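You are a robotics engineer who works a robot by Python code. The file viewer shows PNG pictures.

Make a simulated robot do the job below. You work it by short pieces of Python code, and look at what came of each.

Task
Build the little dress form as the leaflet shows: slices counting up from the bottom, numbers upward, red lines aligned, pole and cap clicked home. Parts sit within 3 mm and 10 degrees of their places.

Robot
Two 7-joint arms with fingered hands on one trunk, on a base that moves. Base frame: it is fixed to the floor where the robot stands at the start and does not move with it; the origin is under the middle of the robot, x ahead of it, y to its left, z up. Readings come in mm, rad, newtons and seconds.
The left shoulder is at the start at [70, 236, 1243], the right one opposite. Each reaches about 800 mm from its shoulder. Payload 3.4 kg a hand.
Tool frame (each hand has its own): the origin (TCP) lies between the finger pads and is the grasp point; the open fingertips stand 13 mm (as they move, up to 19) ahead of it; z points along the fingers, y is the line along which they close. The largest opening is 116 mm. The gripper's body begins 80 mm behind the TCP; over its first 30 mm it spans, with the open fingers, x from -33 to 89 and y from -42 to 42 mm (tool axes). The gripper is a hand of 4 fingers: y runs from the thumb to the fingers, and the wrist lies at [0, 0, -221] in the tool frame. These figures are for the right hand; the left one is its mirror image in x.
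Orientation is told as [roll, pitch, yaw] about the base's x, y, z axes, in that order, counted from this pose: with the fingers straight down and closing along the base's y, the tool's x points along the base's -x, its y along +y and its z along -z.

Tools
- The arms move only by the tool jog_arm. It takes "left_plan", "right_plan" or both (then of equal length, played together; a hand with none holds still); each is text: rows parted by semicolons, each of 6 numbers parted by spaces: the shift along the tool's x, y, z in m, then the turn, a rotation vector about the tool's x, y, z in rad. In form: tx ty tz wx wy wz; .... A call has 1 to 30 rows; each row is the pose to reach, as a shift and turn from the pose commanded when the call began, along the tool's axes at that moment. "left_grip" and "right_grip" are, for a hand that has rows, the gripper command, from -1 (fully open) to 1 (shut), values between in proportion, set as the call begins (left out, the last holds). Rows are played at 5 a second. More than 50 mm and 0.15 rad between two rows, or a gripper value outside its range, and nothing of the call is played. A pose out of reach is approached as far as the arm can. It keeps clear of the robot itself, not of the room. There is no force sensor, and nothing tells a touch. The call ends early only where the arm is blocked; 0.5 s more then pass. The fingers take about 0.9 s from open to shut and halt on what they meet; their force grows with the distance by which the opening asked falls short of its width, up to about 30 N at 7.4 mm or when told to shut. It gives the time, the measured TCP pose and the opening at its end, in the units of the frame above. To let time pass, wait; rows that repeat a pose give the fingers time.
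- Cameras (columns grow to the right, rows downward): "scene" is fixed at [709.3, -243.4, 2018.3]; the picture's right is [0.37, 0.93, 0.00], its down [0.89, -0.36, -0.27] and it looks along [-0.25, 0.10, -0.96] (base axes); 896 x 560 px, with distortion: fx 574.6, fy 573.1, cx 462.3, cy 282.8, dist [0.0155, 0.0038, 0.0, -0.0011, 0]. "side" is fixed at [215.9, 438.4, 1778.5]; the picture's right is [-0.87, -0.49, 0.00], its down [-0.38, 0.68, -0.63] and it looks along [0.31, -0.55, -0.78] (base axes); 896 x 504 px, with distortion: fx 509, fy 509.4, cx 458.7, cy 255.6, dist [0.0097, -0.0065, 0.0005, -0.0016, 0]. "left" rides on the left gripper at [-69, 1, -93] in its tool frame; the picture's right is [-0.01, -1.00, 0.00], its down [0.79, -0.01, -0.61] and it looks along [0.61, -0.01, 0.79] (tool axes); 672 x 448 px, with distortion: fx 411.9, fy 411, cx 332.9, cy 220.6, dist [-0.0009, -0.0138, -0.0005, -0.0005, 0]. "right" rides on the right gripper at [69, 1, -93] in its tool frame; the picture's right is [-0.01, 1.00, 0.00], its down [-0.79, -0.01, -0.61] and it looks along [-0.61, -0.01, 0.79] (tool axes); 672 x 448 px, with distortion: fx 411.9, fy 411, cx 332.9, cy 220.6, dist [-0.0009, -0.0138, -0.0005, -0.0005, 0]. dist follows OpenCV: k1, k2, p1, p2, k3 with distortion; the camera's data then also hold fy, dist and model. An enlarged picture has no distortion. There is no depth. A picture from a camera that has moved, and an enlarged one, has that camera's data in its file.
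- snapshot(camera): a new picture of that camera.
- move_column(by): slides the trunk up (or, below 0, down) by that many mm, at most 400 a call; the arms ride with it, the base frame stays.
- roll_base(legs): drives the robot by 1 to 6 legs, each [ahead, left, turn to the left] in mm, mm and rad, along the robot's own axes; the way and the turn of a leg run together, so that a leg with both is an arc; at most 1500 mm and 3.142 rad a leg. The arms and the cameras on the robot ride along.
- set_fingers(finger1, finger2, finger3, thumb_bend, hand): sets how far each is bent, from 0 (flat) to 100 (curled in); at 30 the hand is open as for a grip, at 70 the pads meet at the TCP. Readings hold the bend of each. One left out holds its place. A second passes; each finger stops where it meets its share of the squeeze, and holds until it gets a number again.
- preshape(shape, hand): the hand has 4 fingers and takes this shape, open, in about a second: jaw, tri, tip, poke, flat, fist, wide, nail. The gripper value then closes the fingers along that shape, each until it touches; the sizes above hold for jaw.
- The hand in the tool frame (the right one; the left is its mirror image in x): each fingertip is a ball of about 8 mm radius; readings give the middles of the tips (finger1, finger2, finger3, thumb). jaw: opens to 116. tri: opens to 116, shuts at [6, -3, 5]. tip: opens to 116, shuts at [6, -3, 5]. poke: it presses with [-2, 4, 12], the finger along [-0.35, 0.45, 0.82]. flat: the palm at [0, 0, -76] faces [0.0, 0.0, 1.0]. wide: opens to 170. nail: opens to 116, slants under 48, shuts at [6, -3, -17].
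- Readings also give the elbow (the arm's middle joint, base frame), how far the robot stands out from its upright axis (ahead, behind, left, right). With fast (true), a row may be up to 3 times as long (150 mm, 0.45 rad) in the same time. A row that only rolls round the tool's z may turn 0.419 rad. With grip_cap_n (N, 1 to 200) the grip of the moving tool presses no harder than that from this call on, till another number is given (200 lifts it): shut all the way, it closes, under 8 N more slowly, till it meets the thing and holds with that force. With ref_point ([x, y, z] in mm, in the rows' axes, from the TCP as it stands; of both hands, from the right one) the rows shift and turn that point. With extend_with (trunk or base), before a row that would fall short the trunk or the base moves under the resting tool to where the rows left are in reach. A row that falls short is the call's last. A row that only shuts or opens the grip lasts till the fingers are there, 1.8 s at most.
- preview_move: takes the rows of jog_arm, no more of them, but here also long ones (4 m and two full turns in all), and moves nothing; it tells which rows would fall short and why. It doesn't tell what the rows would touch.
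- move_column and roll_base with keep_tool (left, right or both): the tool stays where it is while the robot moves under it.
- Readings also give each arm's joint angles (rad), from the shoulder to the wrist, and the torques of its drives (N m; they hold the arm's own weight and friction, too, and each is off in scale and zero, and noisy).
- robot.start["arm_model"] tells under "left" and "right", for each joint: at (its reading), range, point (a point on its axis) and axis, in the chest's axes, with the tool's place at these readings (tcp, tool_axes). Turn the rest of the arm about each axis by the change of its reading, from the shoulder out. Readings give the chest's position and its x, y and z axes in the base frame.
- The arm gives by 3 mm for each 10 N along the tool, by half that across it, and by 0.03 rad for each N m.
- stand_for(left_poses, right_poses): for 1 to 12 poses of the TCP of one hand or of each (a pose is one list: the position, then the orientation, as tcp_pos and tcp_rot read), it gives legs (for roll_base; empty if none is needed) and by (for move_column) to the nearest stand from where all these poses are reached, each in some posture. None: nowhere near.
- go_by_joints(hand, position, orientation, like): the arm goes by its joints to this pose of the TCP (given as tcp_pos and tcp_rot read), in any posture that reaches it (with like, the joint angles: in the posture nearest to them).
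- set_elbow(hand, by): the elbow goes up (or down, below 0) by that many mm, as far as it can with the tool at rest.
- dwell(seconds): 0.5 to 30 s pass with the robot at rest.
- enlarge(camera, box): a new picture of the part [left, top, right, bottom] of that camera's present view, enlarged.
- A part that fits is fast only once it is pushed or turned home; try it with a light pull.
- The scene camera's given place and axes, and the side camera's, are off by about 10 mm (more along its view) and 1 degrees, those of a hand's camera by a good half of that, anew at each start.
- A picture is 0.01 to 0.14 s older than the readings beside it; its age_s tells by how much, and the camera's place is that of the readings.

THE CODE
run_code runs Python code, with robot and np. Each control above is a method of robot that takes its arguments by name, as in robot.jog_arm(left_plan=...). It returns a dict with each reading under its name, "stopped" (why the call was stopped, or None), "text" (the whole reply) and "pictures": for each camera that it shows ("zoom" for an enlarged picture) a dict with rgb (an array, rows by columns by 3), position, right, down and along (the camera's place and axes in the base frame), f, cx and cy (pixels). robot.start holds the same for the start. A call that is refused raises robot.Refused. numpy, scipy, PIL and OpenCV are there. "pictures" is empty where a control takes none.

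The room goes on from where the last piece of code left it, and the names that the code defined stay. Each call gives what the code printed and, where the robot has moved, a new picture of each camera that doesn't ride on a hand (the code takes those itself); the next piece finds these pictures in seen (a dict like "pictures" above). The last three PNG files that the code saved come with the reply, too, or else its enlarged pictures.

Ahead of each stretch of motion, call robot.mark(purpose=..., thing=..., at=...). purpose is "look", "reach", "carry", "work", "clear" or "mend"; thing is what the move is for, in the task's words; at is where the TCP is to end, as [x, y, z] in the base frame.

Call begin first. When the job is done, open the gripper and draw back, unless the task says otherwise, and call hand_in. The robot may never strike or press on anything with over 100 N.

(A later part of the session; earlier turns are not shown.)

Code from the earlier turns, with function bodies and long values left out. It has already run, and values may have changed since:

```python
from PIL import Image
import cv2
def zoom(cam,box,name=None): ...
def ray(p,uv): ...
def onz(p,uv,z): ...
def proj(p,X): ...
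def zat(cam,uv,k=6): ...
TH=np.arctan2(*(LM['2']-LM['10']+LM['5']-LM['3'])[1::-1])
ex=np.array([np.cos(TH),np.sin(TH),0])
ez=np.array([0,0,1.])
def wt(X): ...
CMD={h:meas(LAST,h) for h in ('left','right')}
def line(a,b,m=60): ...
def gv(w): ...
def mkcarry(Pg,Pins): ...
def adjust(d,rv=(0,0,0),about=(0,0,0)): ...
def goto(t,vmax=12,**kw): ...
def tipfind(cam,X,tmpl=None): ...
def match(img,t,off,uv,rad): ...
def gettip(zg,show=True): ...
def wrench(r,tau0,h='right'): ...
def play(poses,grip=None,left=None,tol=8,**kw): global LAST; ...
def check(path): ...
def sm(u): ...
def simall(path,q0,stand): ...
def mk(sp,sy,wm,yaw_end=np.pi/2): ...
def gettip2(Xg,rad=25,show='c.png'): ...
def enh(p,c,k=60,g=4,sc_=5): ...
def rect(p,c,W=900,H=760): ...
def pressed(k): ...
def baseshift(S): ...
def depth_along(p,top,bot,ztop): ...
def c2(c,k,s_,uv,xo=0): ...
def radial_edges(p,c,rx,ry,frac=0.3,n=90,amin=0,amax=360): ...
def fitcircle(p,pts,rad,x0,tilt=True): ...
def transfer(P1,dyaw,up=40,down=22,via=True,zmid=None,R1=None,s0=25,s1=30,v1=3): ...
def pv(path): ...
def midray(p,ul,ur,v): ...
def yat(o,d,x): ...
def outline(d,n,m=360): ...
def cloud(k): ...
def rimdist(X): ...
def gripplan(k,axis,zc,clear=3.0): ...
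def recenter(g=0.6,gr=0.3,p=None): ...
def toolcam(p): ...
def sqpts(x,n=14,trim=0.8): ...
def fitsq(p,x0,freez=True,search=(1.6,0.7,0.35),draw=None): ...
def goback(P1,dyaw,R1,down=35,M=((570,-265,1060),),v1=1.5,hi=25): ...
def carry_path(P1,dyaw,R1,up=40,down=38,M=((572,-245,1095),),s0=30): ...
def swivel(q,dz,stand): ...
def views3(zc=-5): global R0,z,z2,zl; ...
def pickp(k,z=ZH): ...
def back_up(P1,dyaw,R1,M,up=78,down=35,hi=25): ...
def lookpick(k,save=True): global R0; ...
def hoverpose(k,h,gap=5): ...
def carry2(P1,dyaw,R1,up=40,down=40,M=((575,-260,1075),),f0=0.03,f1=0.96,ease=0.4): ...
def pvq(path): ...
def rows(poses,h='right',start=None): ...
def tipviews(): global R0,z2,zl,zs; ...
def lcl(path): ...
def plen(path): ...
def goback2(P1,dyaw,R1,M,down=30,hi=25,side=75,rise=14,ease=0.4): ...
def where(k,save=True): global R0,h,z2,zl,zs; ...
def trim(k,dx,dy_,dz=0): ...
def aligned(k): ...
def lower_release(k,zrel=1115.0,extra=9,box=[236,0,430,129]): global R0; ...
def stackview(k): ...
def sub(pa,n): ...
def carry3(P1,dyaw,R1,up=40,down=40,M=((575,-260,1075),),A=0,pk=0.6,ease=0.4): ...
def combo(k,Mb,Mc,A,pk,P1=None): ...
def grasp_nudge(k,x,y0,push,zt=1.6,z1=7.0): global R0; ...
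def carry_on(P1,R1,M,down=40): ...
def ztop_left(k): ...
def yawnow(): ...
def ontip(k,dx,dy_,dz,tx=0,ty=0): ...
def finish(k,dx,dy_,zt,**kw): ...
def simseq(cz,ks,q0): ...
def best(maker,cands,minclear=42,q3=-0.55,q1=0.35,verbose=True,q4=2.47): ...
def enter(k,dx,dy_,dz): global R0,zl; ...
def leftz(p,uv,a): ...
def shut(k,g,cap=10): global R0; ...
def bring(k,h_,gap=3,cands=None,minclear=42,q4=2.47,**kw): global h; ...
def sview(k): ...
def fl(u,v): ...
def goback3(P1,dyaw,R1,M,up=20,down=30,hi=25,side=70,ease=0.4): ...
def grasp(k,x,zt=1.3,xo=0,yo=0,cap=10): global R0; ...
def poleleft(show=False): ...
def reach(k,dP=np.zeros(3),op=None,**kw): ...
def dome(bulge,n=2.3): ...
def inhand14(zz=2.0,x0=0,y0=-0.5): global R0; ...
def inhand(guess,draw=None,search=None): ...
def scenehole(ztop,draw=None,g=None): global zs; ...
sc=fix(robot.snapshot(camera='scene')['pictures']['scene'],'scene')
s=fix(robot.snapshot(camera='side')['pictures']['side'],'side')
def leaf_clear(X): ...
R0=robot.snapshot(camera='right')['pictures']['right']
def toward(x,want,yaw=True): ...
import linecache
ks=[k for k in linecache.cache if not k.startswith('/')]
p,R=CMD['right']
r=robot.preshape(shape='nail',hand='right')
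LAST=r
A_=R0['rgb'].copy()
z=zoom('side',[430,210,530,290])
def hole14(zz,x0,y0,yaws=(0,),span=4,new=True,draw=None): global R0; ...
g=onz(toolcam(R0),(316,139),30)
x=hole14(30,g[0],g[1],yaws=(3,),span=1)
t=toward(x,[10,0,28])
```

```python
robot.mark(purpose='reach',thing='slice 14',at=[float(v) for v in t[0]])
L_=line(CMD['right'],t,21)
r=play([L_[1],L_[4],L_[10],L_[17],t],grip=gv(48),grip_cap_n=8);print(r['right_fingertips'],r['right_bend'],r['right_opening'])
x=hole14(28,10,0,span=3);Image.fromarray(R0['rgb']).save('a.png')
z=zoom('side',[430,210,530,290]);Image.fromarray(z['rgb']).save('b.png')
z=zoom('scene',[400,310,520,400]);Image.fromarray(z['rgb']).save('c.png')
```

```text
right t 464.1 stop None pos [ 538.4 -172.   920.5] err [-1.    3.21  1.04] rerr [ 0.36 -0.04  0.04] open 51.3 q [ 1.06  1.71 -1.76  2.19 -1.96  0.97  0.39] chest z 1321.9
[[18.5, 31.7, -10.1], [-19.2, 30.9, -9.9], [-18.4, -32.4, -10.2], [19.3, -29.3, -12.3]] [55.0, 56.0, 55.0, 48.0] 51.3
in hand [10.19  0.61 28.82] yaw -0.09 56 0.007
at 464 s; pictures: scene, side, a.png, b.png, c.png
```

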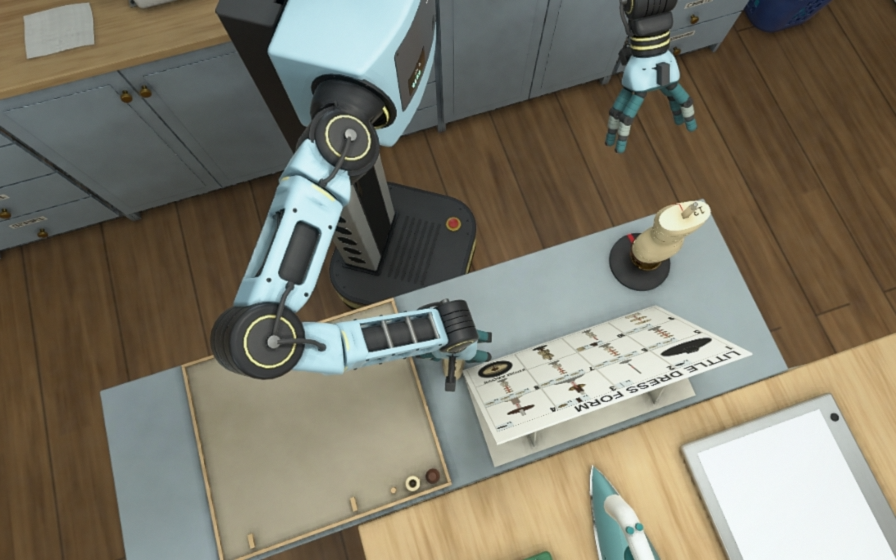

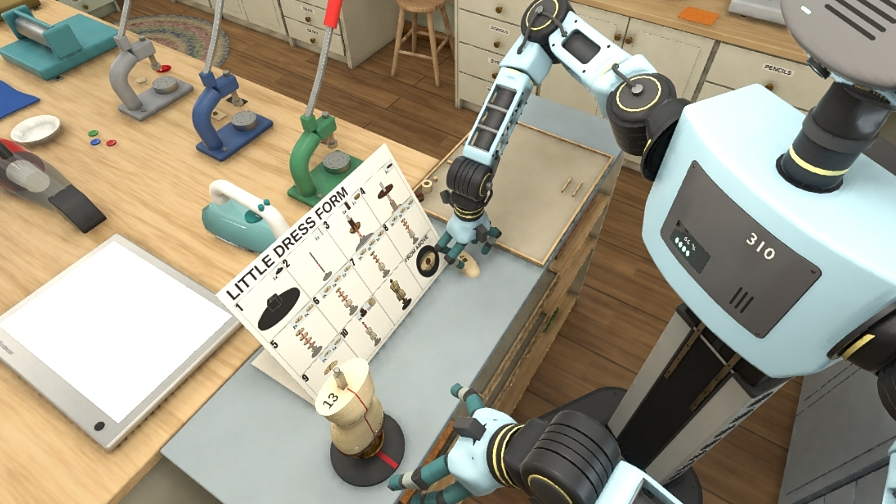

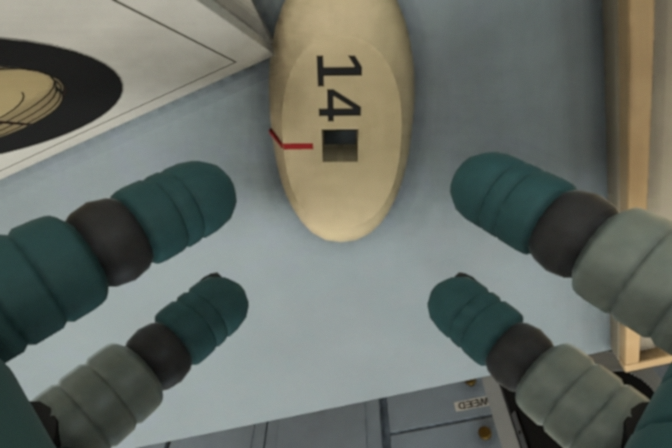

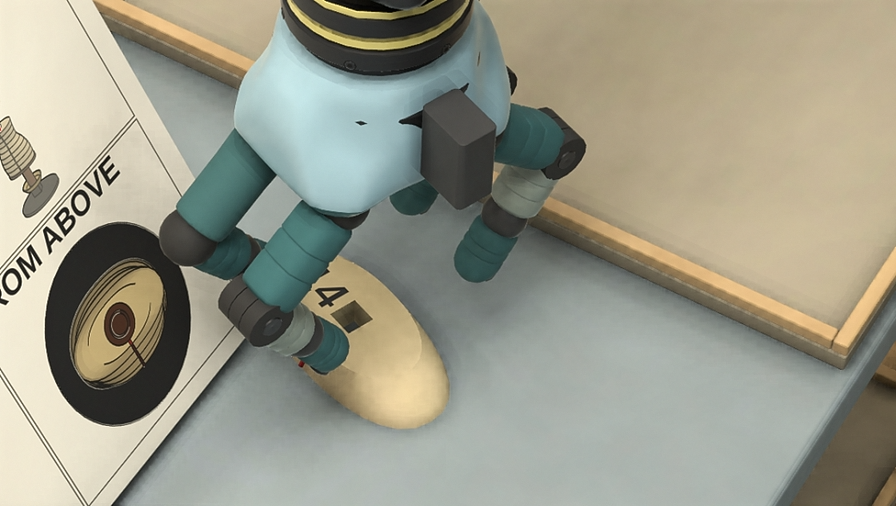

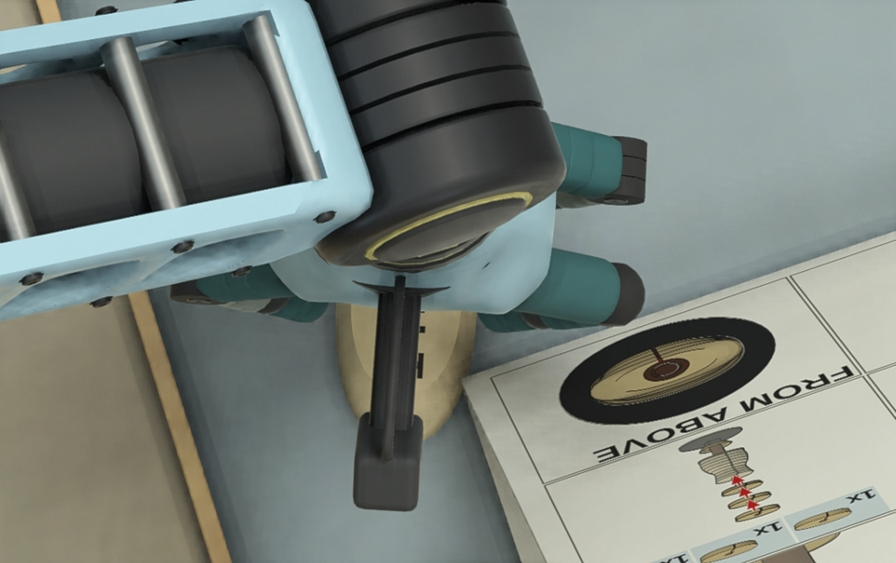

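```python
zl_=toolcam(zoom('right',[130,240,298,352]));zr_=toolcam(zoom('right',[400,240,568,352]))
Image.fromarray(np.hstack([zl_['rgb'],zr_['rgb']])).save('a.png')
def onx(p,uv,x):
    v=ray(p,uv)[0];return p['position']+v*(x-p['position'][0])/v[0]
tc=toolcam(R0)
for nm,uv,xx in (('f3 tip',(218,305),-18.4),('f3 dip',(160,353),-18.4),('f2 tip',(459,305),-19.2),('f2 dip',(520,355),-19.2),('th tip',(198,200),19.3),('th j',(108,241),19.3),('f1 tip',(489,190),18.5),('f1 dip',(573,233),18.5),('f3 nail',(215,274),-18.4),('f2 nail',(461,274),-19.2)):
    print(nm,onx(tc,uv,xx).round(1))
print(proj(tc,np.array(LAST['right_fingertips'])))
z=zoom('side',[448,232,498,272]);Image.fromarray(z['rgb']).save('b.png')
```

```text
f3 tip [-18.4 -32.5  -8.3]
f3 dip [-18.4 -43.  -23.5]
f2 tip [-19.2  32.6  -7.7]
f2 dip [-19.2  43.5 -23.4]
th tip [ 19.3 -28.6 -13.5]
th j [ 19.3 -41.4 -26.6]
f1 tip [18.5 32.2 -9. ]
f1 dip [ 18.5  43.3 -23.7]
f3 nail [-18.4 -36.2   3.7]
f2 nail [-19.2  36.    4.3]
[[488.3  192.92]
 [454.64 311.43]
 [216.79 310.5 ]
 [196.37 196.86]]
at 464 s; pictures: a.png, b.png
```

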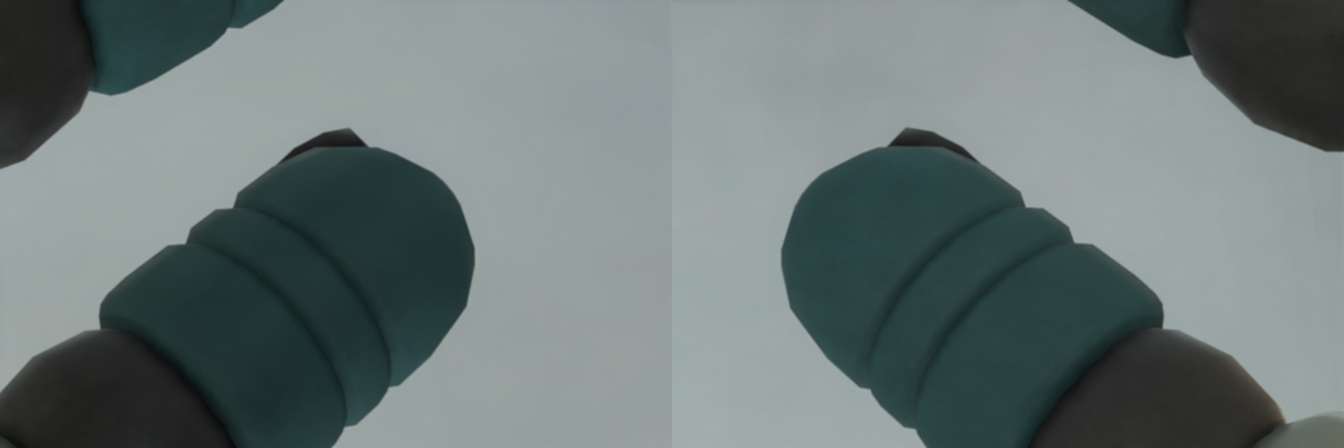

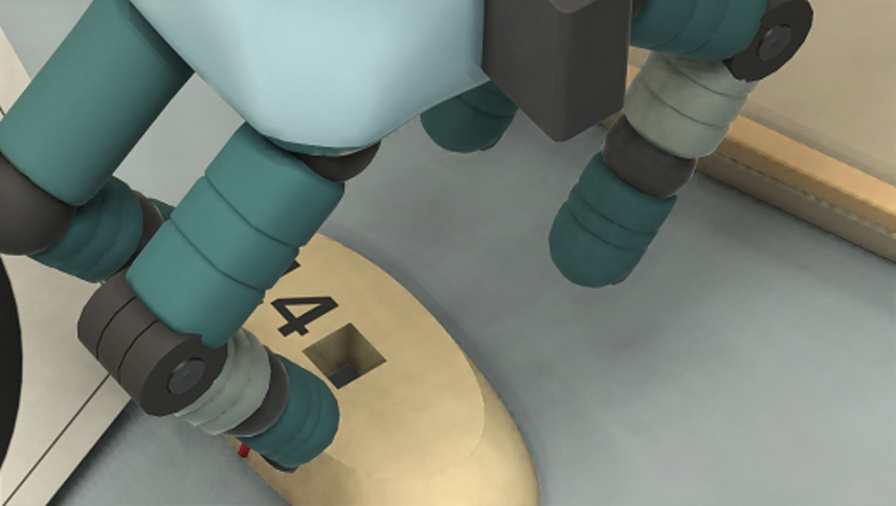

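```python
t=toward(x,[19.2,0.4,-10.5]);print(wt(t[0]))
p,R=CMD['right'];dh=t[0]-p;dh[2]=0
robot.mark(purpose='reach',thing='slice 14',at=[float(v) for v in t[0]])
r=play([(p+0.4*dh-3*ez,t[1]),(p+0.85*dh-10*ez,t[1]),(t[0]+20*ez,t[1]),(t[0]+11*ez,t[1]),(t[0]+4.5*ez,t[1]),(t[0]+1*ez,t[1]),t])
print(r['right_fingertips'],r['right_bend'],r['right_opening'],r['right_joint torques'])
x=hole14(-10.5,19.2,0.4,span=2);Image.fromarray(R0['rgb']).save('a.png')
z=zoom('side',[440,232,510,288]);Image.fromarray(z['rgb']).save('b.png')
```

```text
[ 89.15 144.91 880.15]
right t 466.0 stop None pos [ 530.2 -169.9  880.6] err [-0.92  1.76  0.45] rerr [ 0.36 -0.04 -0.05] open 46.8 q [ 1.    1.61 -1.81  2.11 -2.06  0.88  0.48] chest z 1321.9
[[19.0, 28.7, -13.6], [-18.5, 29.4, -13.9], [-19.4, -28.9, -14.0], [19.5, -28.6, -14.0]] [58.0, 58.0, 58.0, 48.0] 46.8 [2.82, 3.92, 3.55, 1.26, -0.08, -0.06, 0.0]
in hand [ 19.26  -0.51 -10.97] yaw -0.12 56 0.004
at 466 s; pictures: scene, side, a.png, b.png
```

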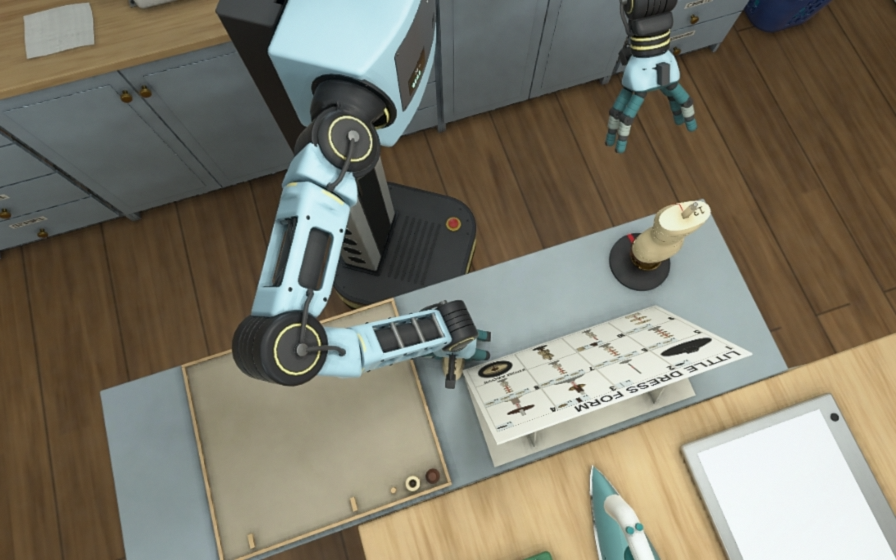

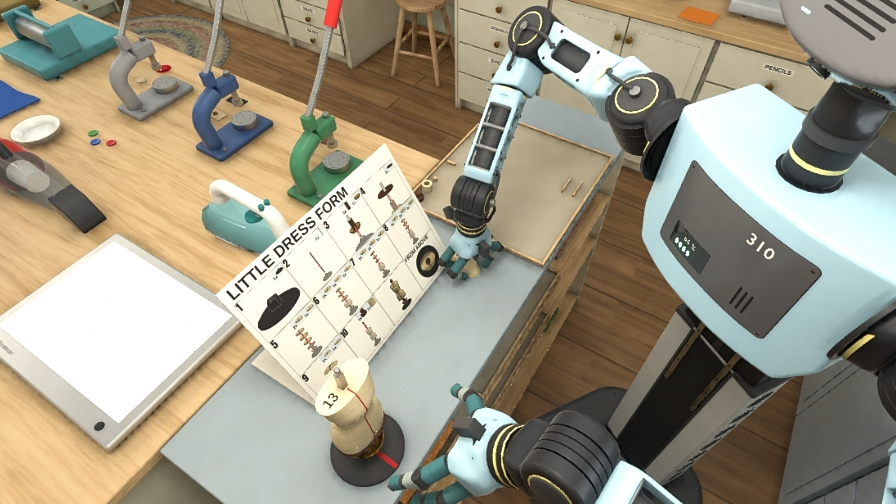

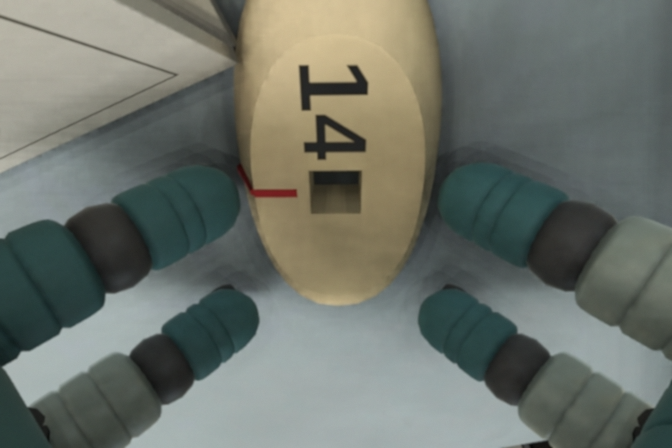

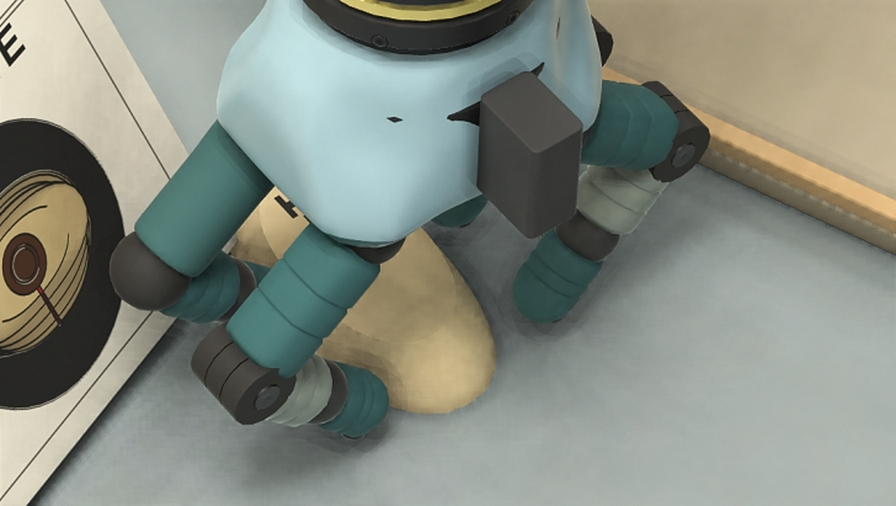

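```python
t=toward(x,[19.2,-0.4,x[2]-5.5],yaw=False)
robot.mark(purpose='reach',thing='slice 14',at=[float(v) for v in t[0]])
r=play([(t[0]+3*ez,t[1]),(t[0]+1.2*ez,t[1]),t])
print(r['right_fingertips'],r['right_bend'],r['right_opening'],r['right_joint torques'])
x=hole14(-16,19.2,-0.4,span=2);Image.fromarray(R0['rgb']).save('a.png')
z=zoom('side',[450,254,485,284]);Image.fromarray(z['rgb']).save('b.png')
```

```text
right t 467.0 stop None pos [ 530.9 -169.2  876.3] err [-0.31  2.39  1.65] rerr [ 0.36 -0.04 -0.05] open 46.8 q [ 0.99  1.59 -1.82  2.1  -2.06  0.87  0.49] chest z 1321.9
[[19.0, 28.7, -13.6], [-18.5, 29.4, -13.9], [-19.4, -28.9, -14.0], [19.5, -28.6, -14.0]] [58.0, 58.0, 58.0, 48.0] 46.8 [3.0, 3.65, 3.2, 1.62, 0.0, -0.01, 0.02]
in hand [ 18.54  -0.17 -16.01] yaw -0.12 56 0.007
at 467 s; pictures: scene, side, a.png, b.png
```

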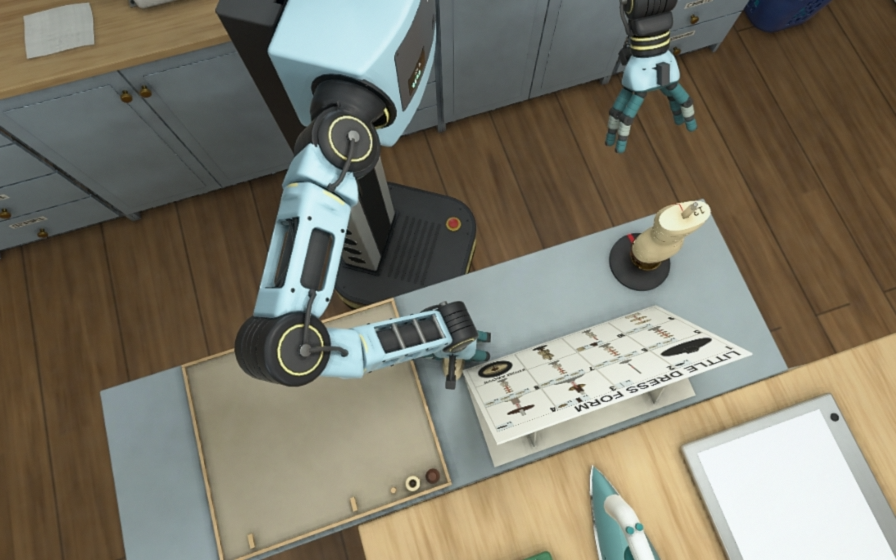

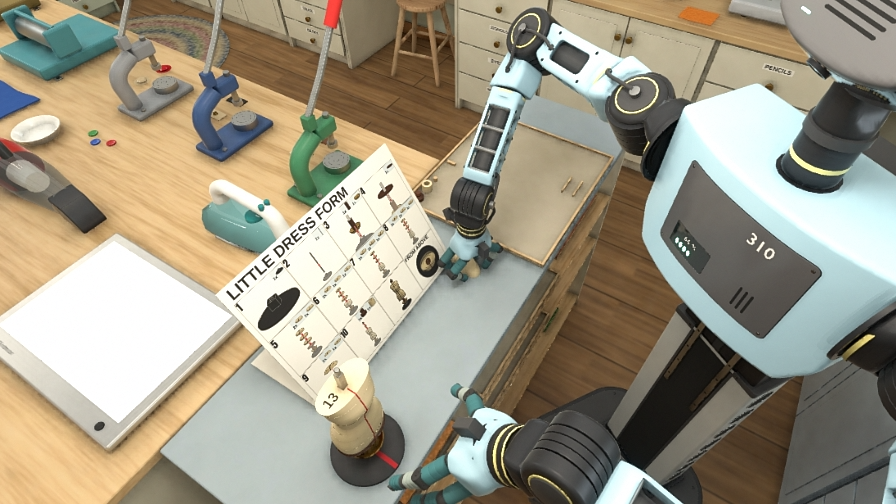

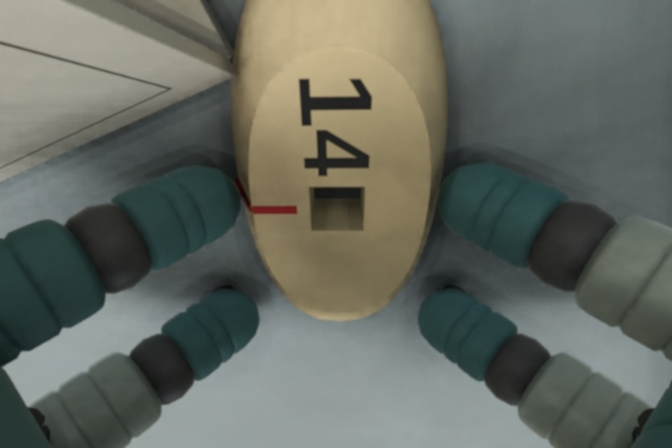

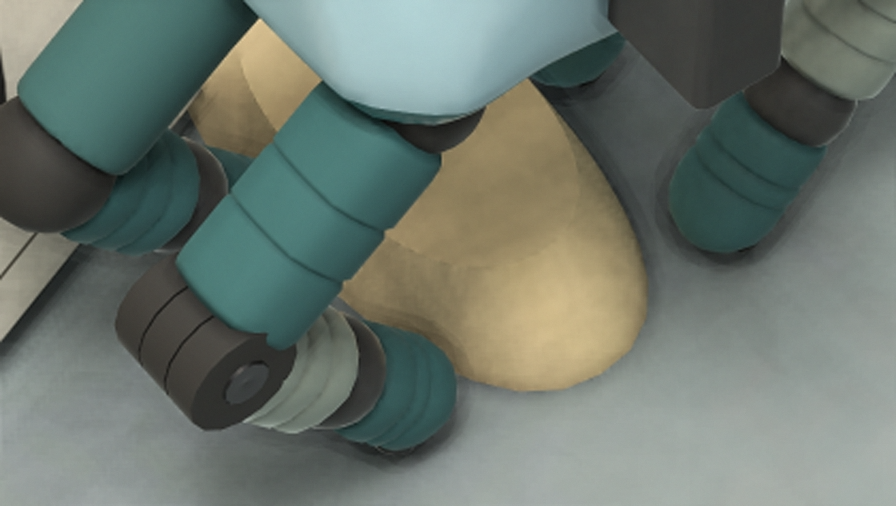

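```python
t=toward(x,[19.0,-0.3,x[2]-2.5],yaw=False)
robot.mark(purpose='reach',thing='slice 14',at=[float(v) for v in t[0]])
r=play([(t[0]+1.0*ez,t[1]),t])
print(r['right_fingertips'],r['right_bend'],r['right_opening'],r['right_joint torques'])
x=hole14(-17.5,19.0,-0.3,span=1);Image.fromarray(R0['rgb']).save('a.png')
z=zoom('right',[200,140,480,326]);Image.fromarray(z['rgb']).save('b.png')
```

```text
right t 467.6 stop None pos [ 531.3 -170.6  875.2] err [0.55 0.91 3.05] rerr [ 0.36 -0.04 -0.05] open 46.7 q [ 0.99  1.59 -1.82  2.1  -2.07  0.87  0.49] chest z 1322.0
[[18.5, 28.8, -13.8], [-19.3, 28.4, -13.9], [-19.4, -28.9, -14.0], [19.5, -28.6, -14.0]] [58.0, 58.0, 58.0, 48.0] 46.7 [2.16, 3.27, 2.67, 1.95, 0.19, -0.14, 0.05]
in hand [ 18.81  -0.37 -16.17] yaw -0.15 56 0.007
at 468 s; pictures: scene, side, a.png, b.png
```

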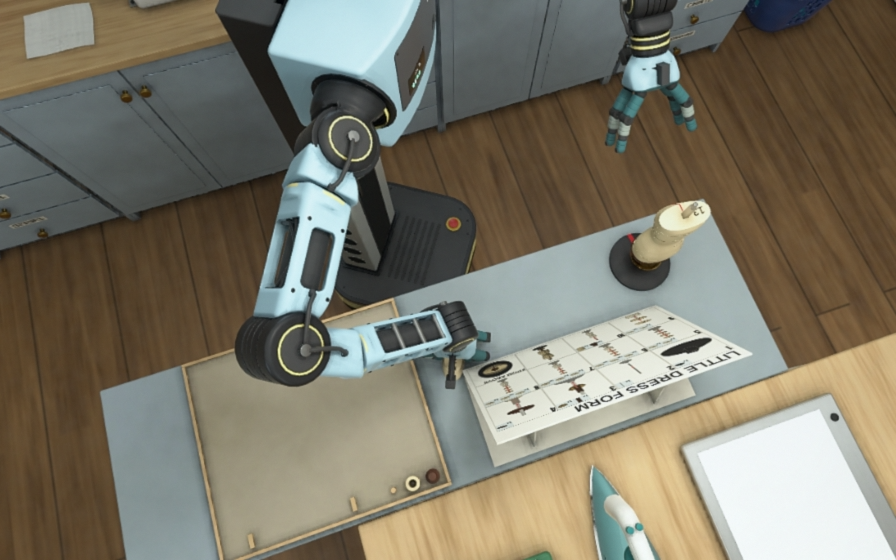

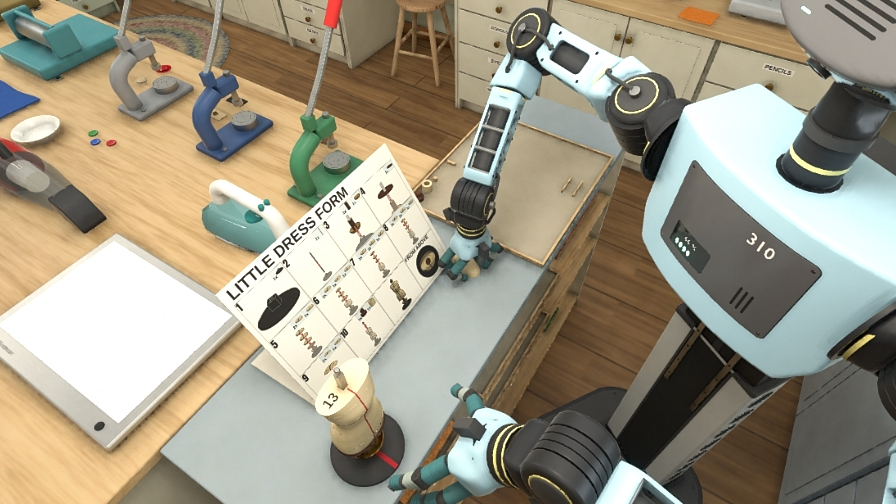

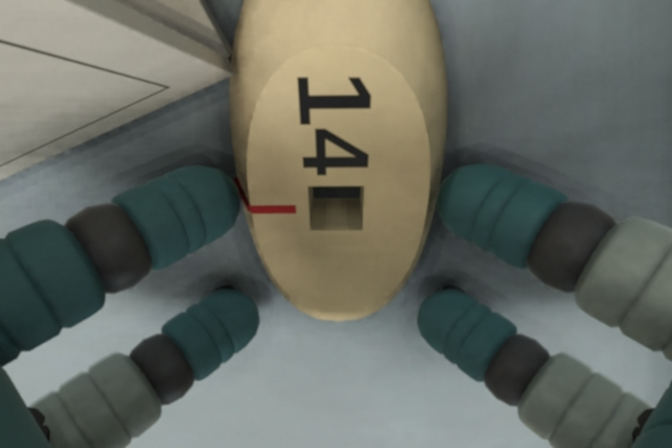

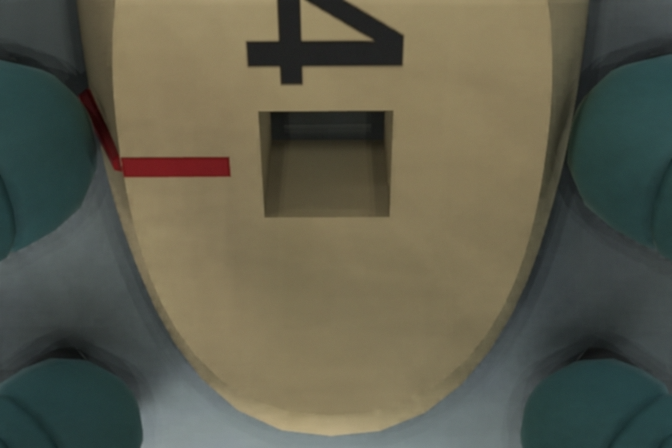

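```python
t=CMD['right']
robot.mark(purpose='reach',thing='slice 14',at=[float(v) for v in t[0]])
r=play([t],grip=gv(34),grip_cap_n=15)
print(r['right_fingertips'],r['right_bend'],r['right_opening'],r['right_joint torques'])
x=hole14(-16.2,18.8,-0.3,span=2);Image.fromarray(R0['rgb']).save('a.png')
z=zoom('right',[200,140,480,326]);Image.fromarray(z['rgb']).save('b.png')
```

```text
right t 468.8 stop None pos [ 531.2 -169.7  872.4] err [0.45 1.81 0.25] rerr [ 0.36 -0.04 -0.05] open 30.3 q [ 0.98  1.59 -1.82  2.09 -2.07  0.86  0.5 ] chest z 1321.9
[[19.4, 25.4, -16.4], [-18.7, 18.5, -20.6], [-18.8, -18.0, -19.4], [19.6, -24.0, -16.3]] [62.0, 69.0, 69.0, 48.0] 30.3 [3.14, 4.43, 3.5, 1.59, -0.06, -0.02, 0.0]
in hand [ 19.36  -0.09 -18.56] yaw -0.43 56 0.009
at 469 s; pictures: scene, side, a.png, b.png
```

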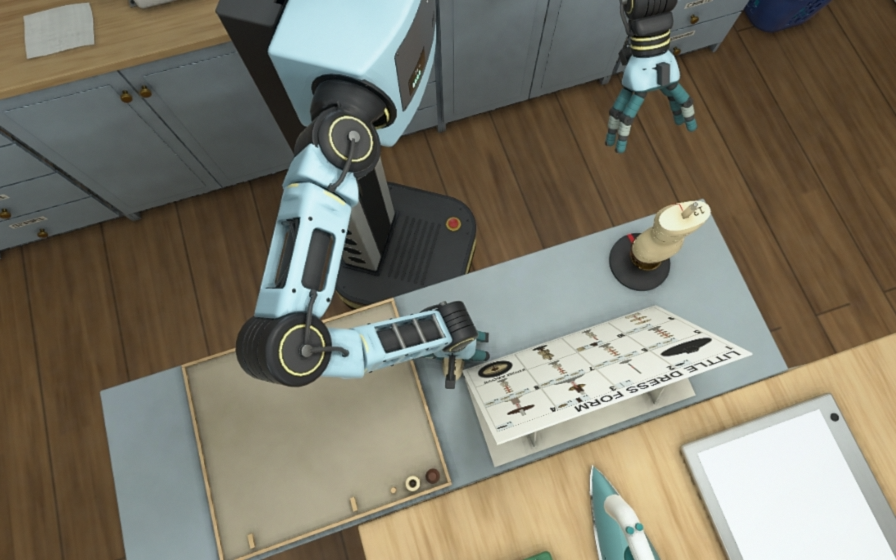

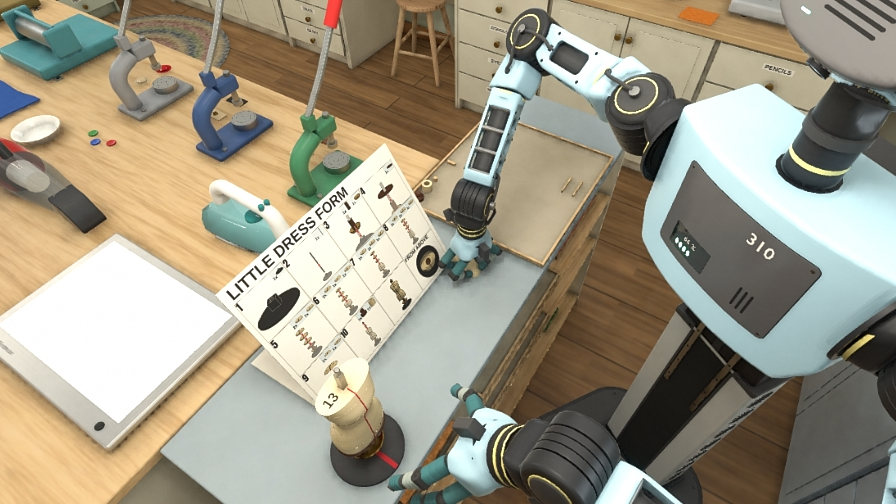

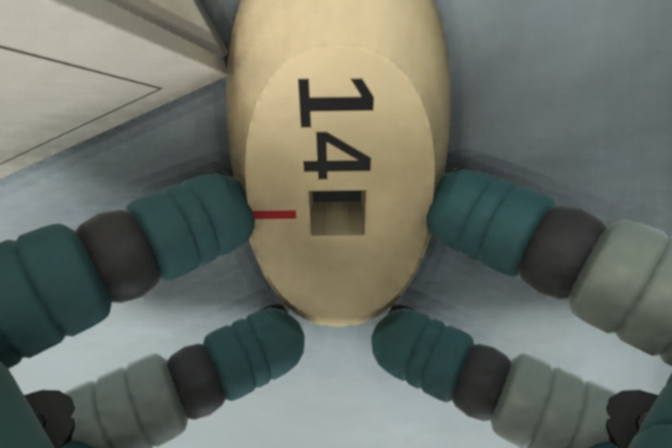

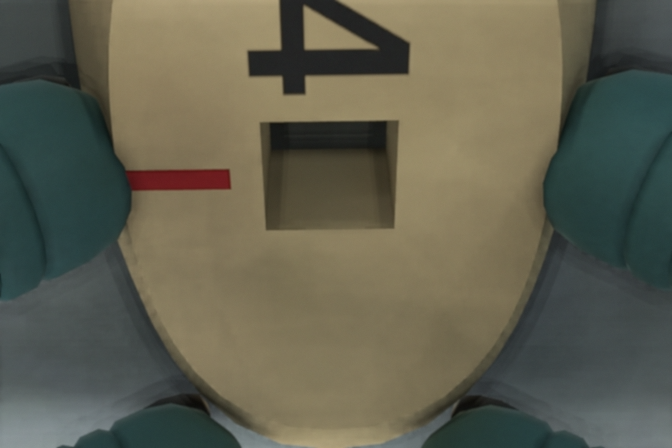

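```python
p,R=CMD['right'];t=(p+12*ez,R)
robot.mark(purpose='carry',thing='slice 14',at=[float(v) for v in t[0]])
r=play([(p+k*ez,R) for k in (1.5,5,9,12)])
print(r['right_fingertips'],r['right_bend'],r['right_opening'],r['right_joint torques'])
x=hole14(-18,19.3,-0.1,span=2);Image.fromarray(R0['rgb']).save('a.png')
z=zoom('side',[445,245,495,285]);Image.fromarray(z['rgb']).save('b.png')
```

```text
right t 470.1 stop None pos [ 529.9 -169.7  884.8] err [-0.85  1.81  0.65] rerr [ 0.36 -0.04 -0.05] open 32.4 q [ 0.99  1.62 -1.8   2.13 -2.05  0.89  0.48] chest z 1321.9
[[19.4, 25.4, -16.4], [-19.2, 23.6, -16.8], [-19.8, -24.1, -17.7], [19.1, -24.9, -17.8]] [62.0, 62.0, 62.0, 48.0] 32.4 [3.47, 4.77, 3.75, 1.75, -0.03, 0.08, 0.0]
in hand [ 24.18  -1.55 -30.  ] yaw -1.46 12 0.022
at 470 s; pictures: scene, side, a.png, b.png
```

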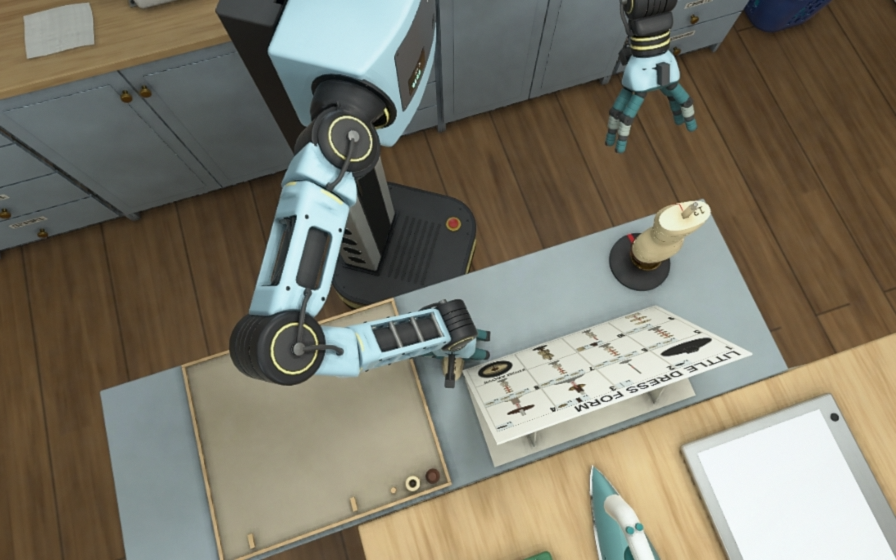

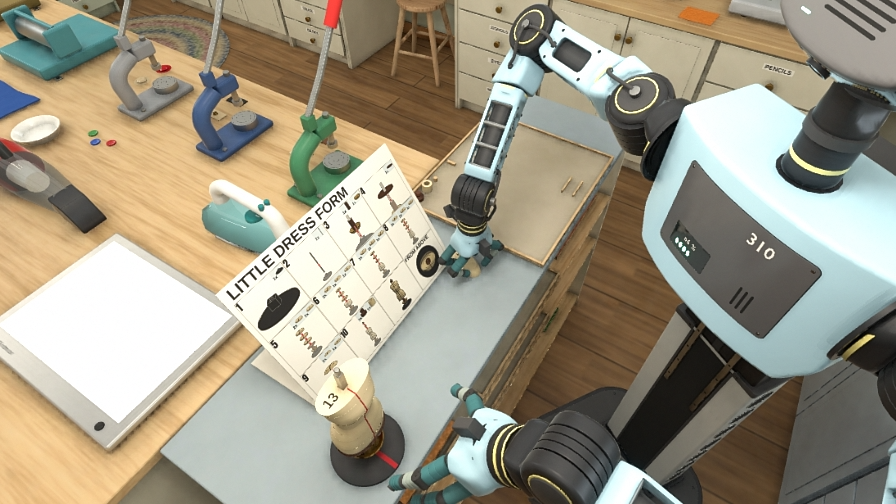

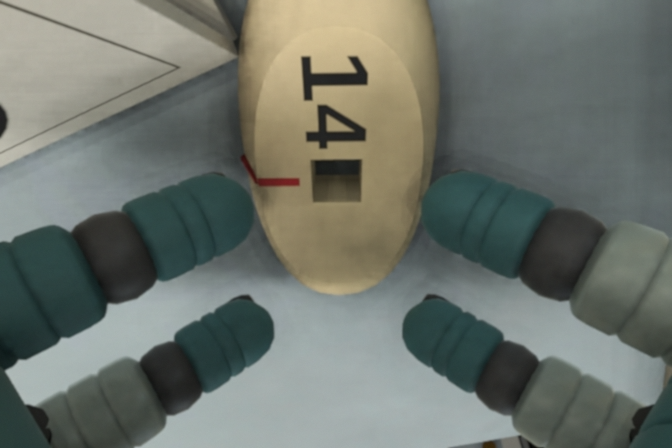

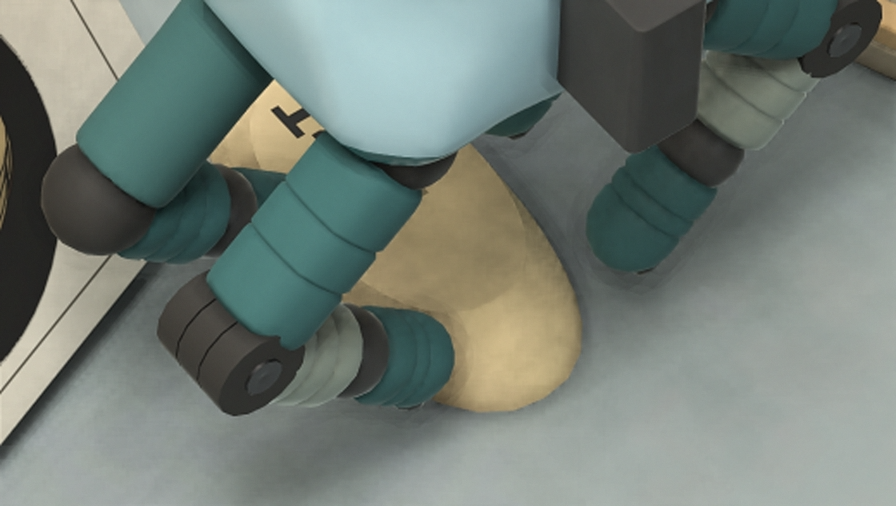

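```python
x=hole14(-6.6,19.3,-0.1,span=1)
Z=[toolcam(zoom('right',b)) for b in ([170,150,282,225],[400,150,512,225],[190,275,302,350],[380,275,492,350])]
ims=[]
for z in Z:
    im=np.clip(z['rgb'].astype(float)*1.8,0,255).astype(np.uint8)
    for tpt in LAST['right_fingertips']:
        u=proj(z,np.array(tpt));cv2.circle(im,tuple(int(a) for a in u),3,(255,0,0),-1)
    ims.append(im)
Image.fromarray(np.vstack([np.hstack(ims[:2]),np.hstack(ims[2:])])).save('a.png')
```

```text
in hand [19.7  -0.28 -7.14] yaw -0.22 56 0.006
at 470 s; pictures: a.png
```

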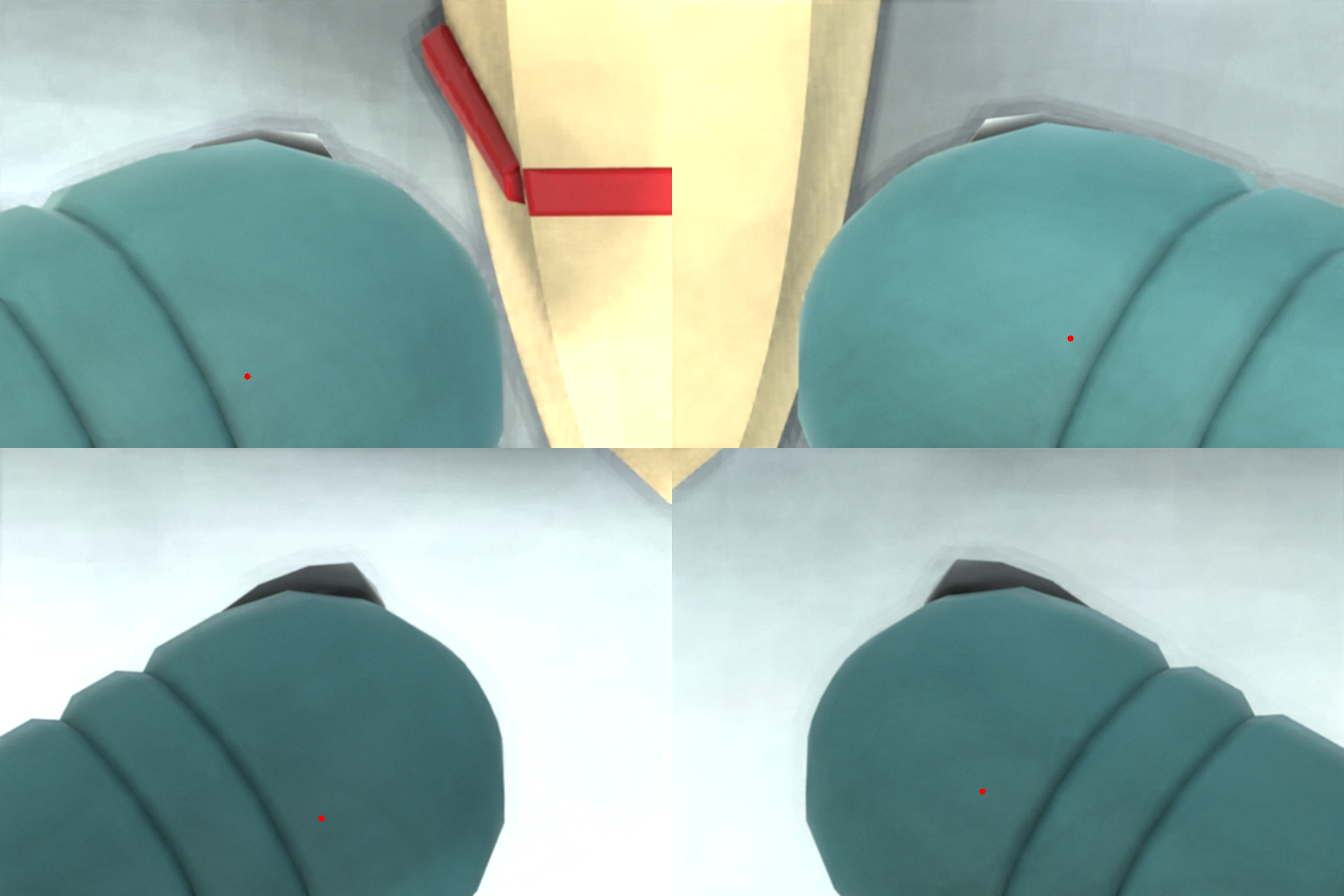

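```python
T=np.array(LAST['right_fingertips'])
for z,uv,i in ((Z[0],(317,134),3),(Z[1],(315,119),0),(Z[2],(352,115),2),(Z[3],(286,112),1)):
    print(i,T[i],[ (onz(z,uv,T[i][2]+dz)-T[i]).round(1) for dz in (9,10,11)])
print(wt(onz(sc,(397,297),894)),wt(onz(sc,(500,266),880.4)),wt(onz(sc,(600,237),880.4)),wt(onz(s,(545,268),880.4)),wt(onz(s,(480,360),880.4)))
```

```text
3 [ 19.1 -24.9 -17.8] [array([4., 1., 9.]), array([ 3.4,  0.6, 10. ]), array([ 2.8,  0.3, 11. ])]
0 [ 19.4  25.4 -16.4] [array([ 3.2, -1.3,  9. ]), array([ 2.6, -0.9, 10. ]), array([ 2. , -0.6, 11. ])]
2 [-19.8 -24.1 -17.7] [array([6. , 0.6, 9. ]), array([ 5. ,  0.3, 10. ]), array([ 3.9, -0.1, 11. ])]
1 [-19.2  23.6 -16.8] [array([ 4.6, -0.1,  9. ]), array([ 3.5,  0.2, 10. ]), array([ 2.4,  0.6, 11. ])]
[-47.    69.31 894.  ] [-47.37 293.73 880.4 ] [-41.51 518.98 880.4 ] [-52.76  56.56 880.4 ] [-43.93 328.09 880.4 ]
at 470 s; pictures: none, as the robot has not moved
```

```python
t=toward(x,[19.3,-0.2,-17.8],yaw=False)
robot.mark(purpose='mend',thing='slice 14',at=[float(v) for v in t[0]-30*ex])
r=play([(t[0]+6*ez,t[1]),(t[0]+1.5*ez,t[1]),t])
r=play([(t[0]-k*ex,t[1]) for k in (0,0.5,4,11,19,26,30)],grip=gv(28),grip_cap_n=6)
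print(r['right_fingertips'],r['right_bend'],r['right_opening'],r['right_joint torques'])
x=hole14(-17.8,19.3,-0.2,span=3);Image.fromarray(R0['rgb']).save('a.png')
```

```text
right t 471.3 stop None pos [ 530.6 -170.   875. ] err [-0.54  1.6   1.51] rerr [ 0.31 -0.14 -0.05] open 34.0 q [ 0.98  1.59 -1.81  2.09 -2.07  0.86  0.49] chest z 1321.9
right t 473.8 stop None pos [ 498.3 -166.4  875.2] err [-2.88  3.81  1.71] rerr [ 0.36 -0.04 -0.05] open 28.9 q [ 0.95  1.58 -1.83  2.18 -2.18  0.88  0.63] chest z 1321.9
[[18.8, 23.0, -18.2], [-18.8, 18.4, -19.1], [-18.9, -17.8, -18.8], [19.3, -25.1, -18.5]] [63.0, 69.0, 69.0, 48.0] 28.9 [2.78, 4.53, 2.78, 1.76, 0.04, 0.01, 0.01]
in hand [ 19.16  -0.93 -17.45] yaw -0.06 56 0.007
at 474 s; pictures: scene, side, a.png
```

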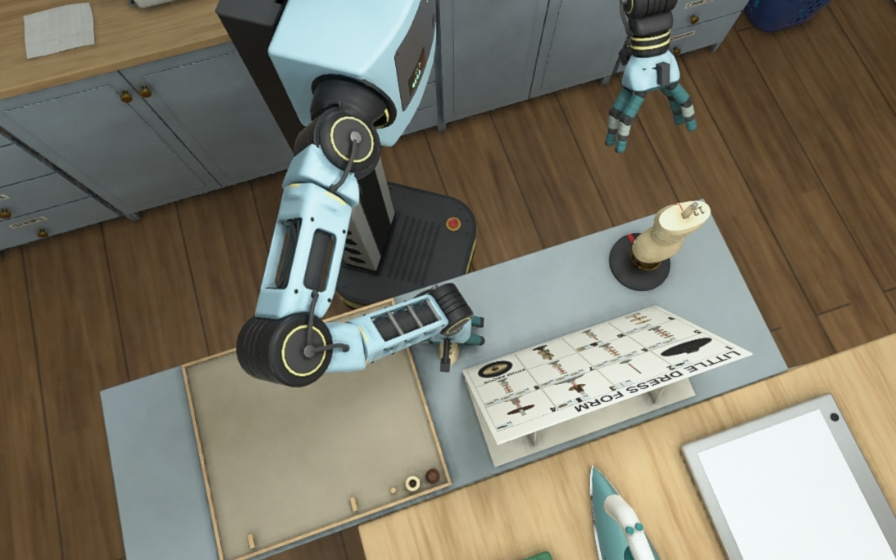

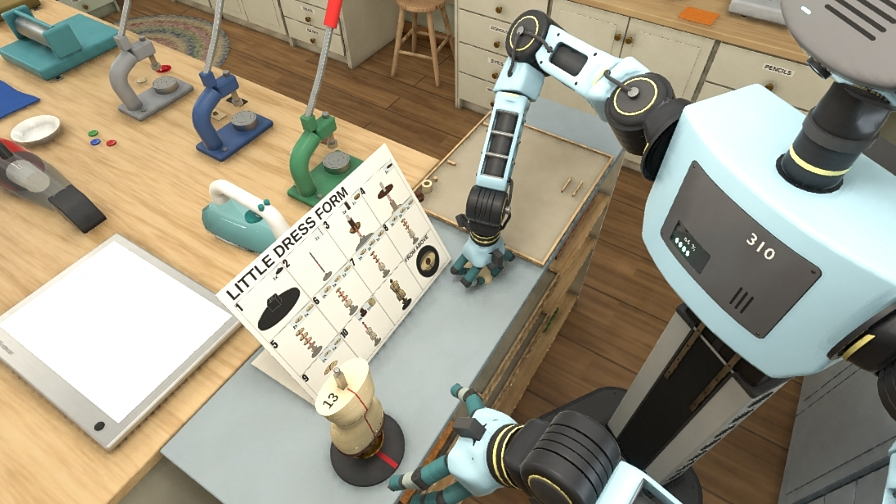

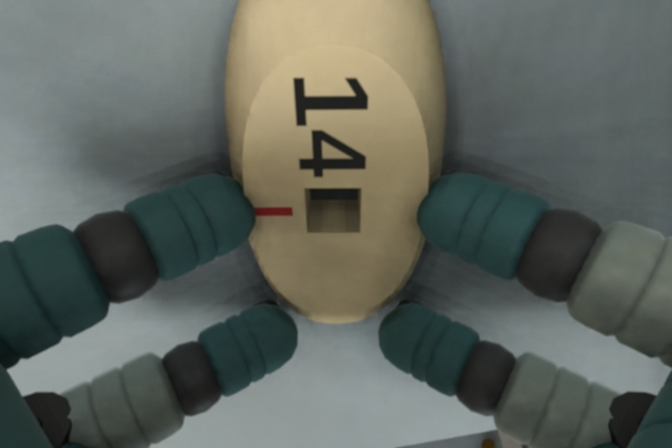

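```python
p,R=CMD['right'];t=toward(x,[0.0,-0.5,-17.0],yaw=False);d=t[0]-p
robot.mark(purpose='reach',thing='slice 14',at=[float(v) for v in t[0]])
r=play([(p+0.6*ez,R),(p+1.2*ez,R),(p+0.15*d+1.2*ez,R),(p+0.5*d+1*ez,R),(p+0.85*d+0.5*ez,R),t],grip=gv(40),grip_cap_n=20)
print(r['right_fingertips'],r['right_bend'],r['right_opening'],r['right_joint torques'])
x=hole14(-17,0,-0.5,span=3);Image.fromarray(R0['rgb']).save('a.png')
```

```text
right t 476.2 stop None pos [ 517.4 -176.1  873.4] err [-1.38  1.68 -0.54] rerr [ 0.36 -0.04 -0.05] open 37.2 q [ 0.95  1.61 -1.81  2.14 -2.11  0.85  0.54] chest z 1321.9
[[19.5, 26.9, -15.5], [-19.4, 23.1, -18.9], [-18.7, -22.3, -19.2], [18.8, -26.6, -15.6]] [60.0, 64.0, 64.0, 48.0] 37.2 [3.21, 4.08, 3.38, 1.55, -0.1, 0.02, 0.04]
Traceback (most recent call last):
  File "code233", line 6, in <module>
    x=hole14(-17,0,-0.5,span=3);Image.fromarray(R0['rgb']).save('a.png')
  File "code222", line 13, in hole14
    x,n,e=fitsq(z,best_[1],search=(0.7,0.35),draw=draw);print('in hand',x[:3],'yaw',round(np.degrees(x[3]),2),n,round(e,3));return x
          ~~~~~^^^^^^^^^^^^^^^^^^^^^^^^^^^^^^^^^^^^^^^^
  File "code92", line 31, in fitsq
    E=np.array(E);v=ray(p,E)
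                    ~~~^^^^^
  File "code5", line 9, in ray
    n=cv2.undistortPoints(uv[:,None,:],K,d)[:,0,:]
      ~~~~~~~~~~~~~~~~~~~^^^^^^^^^^^^^^^^^^
cv2.error: OpenCV(4.12.0) /io/opencv/modules/core/src/matrix_transform.cpp:181: error: (-215:Assertion failed) _src.dims() <= 2 && esz <= 32 in function 'transpose'
at 476 s; pictures: scene, side, 1284_zoom.png
```

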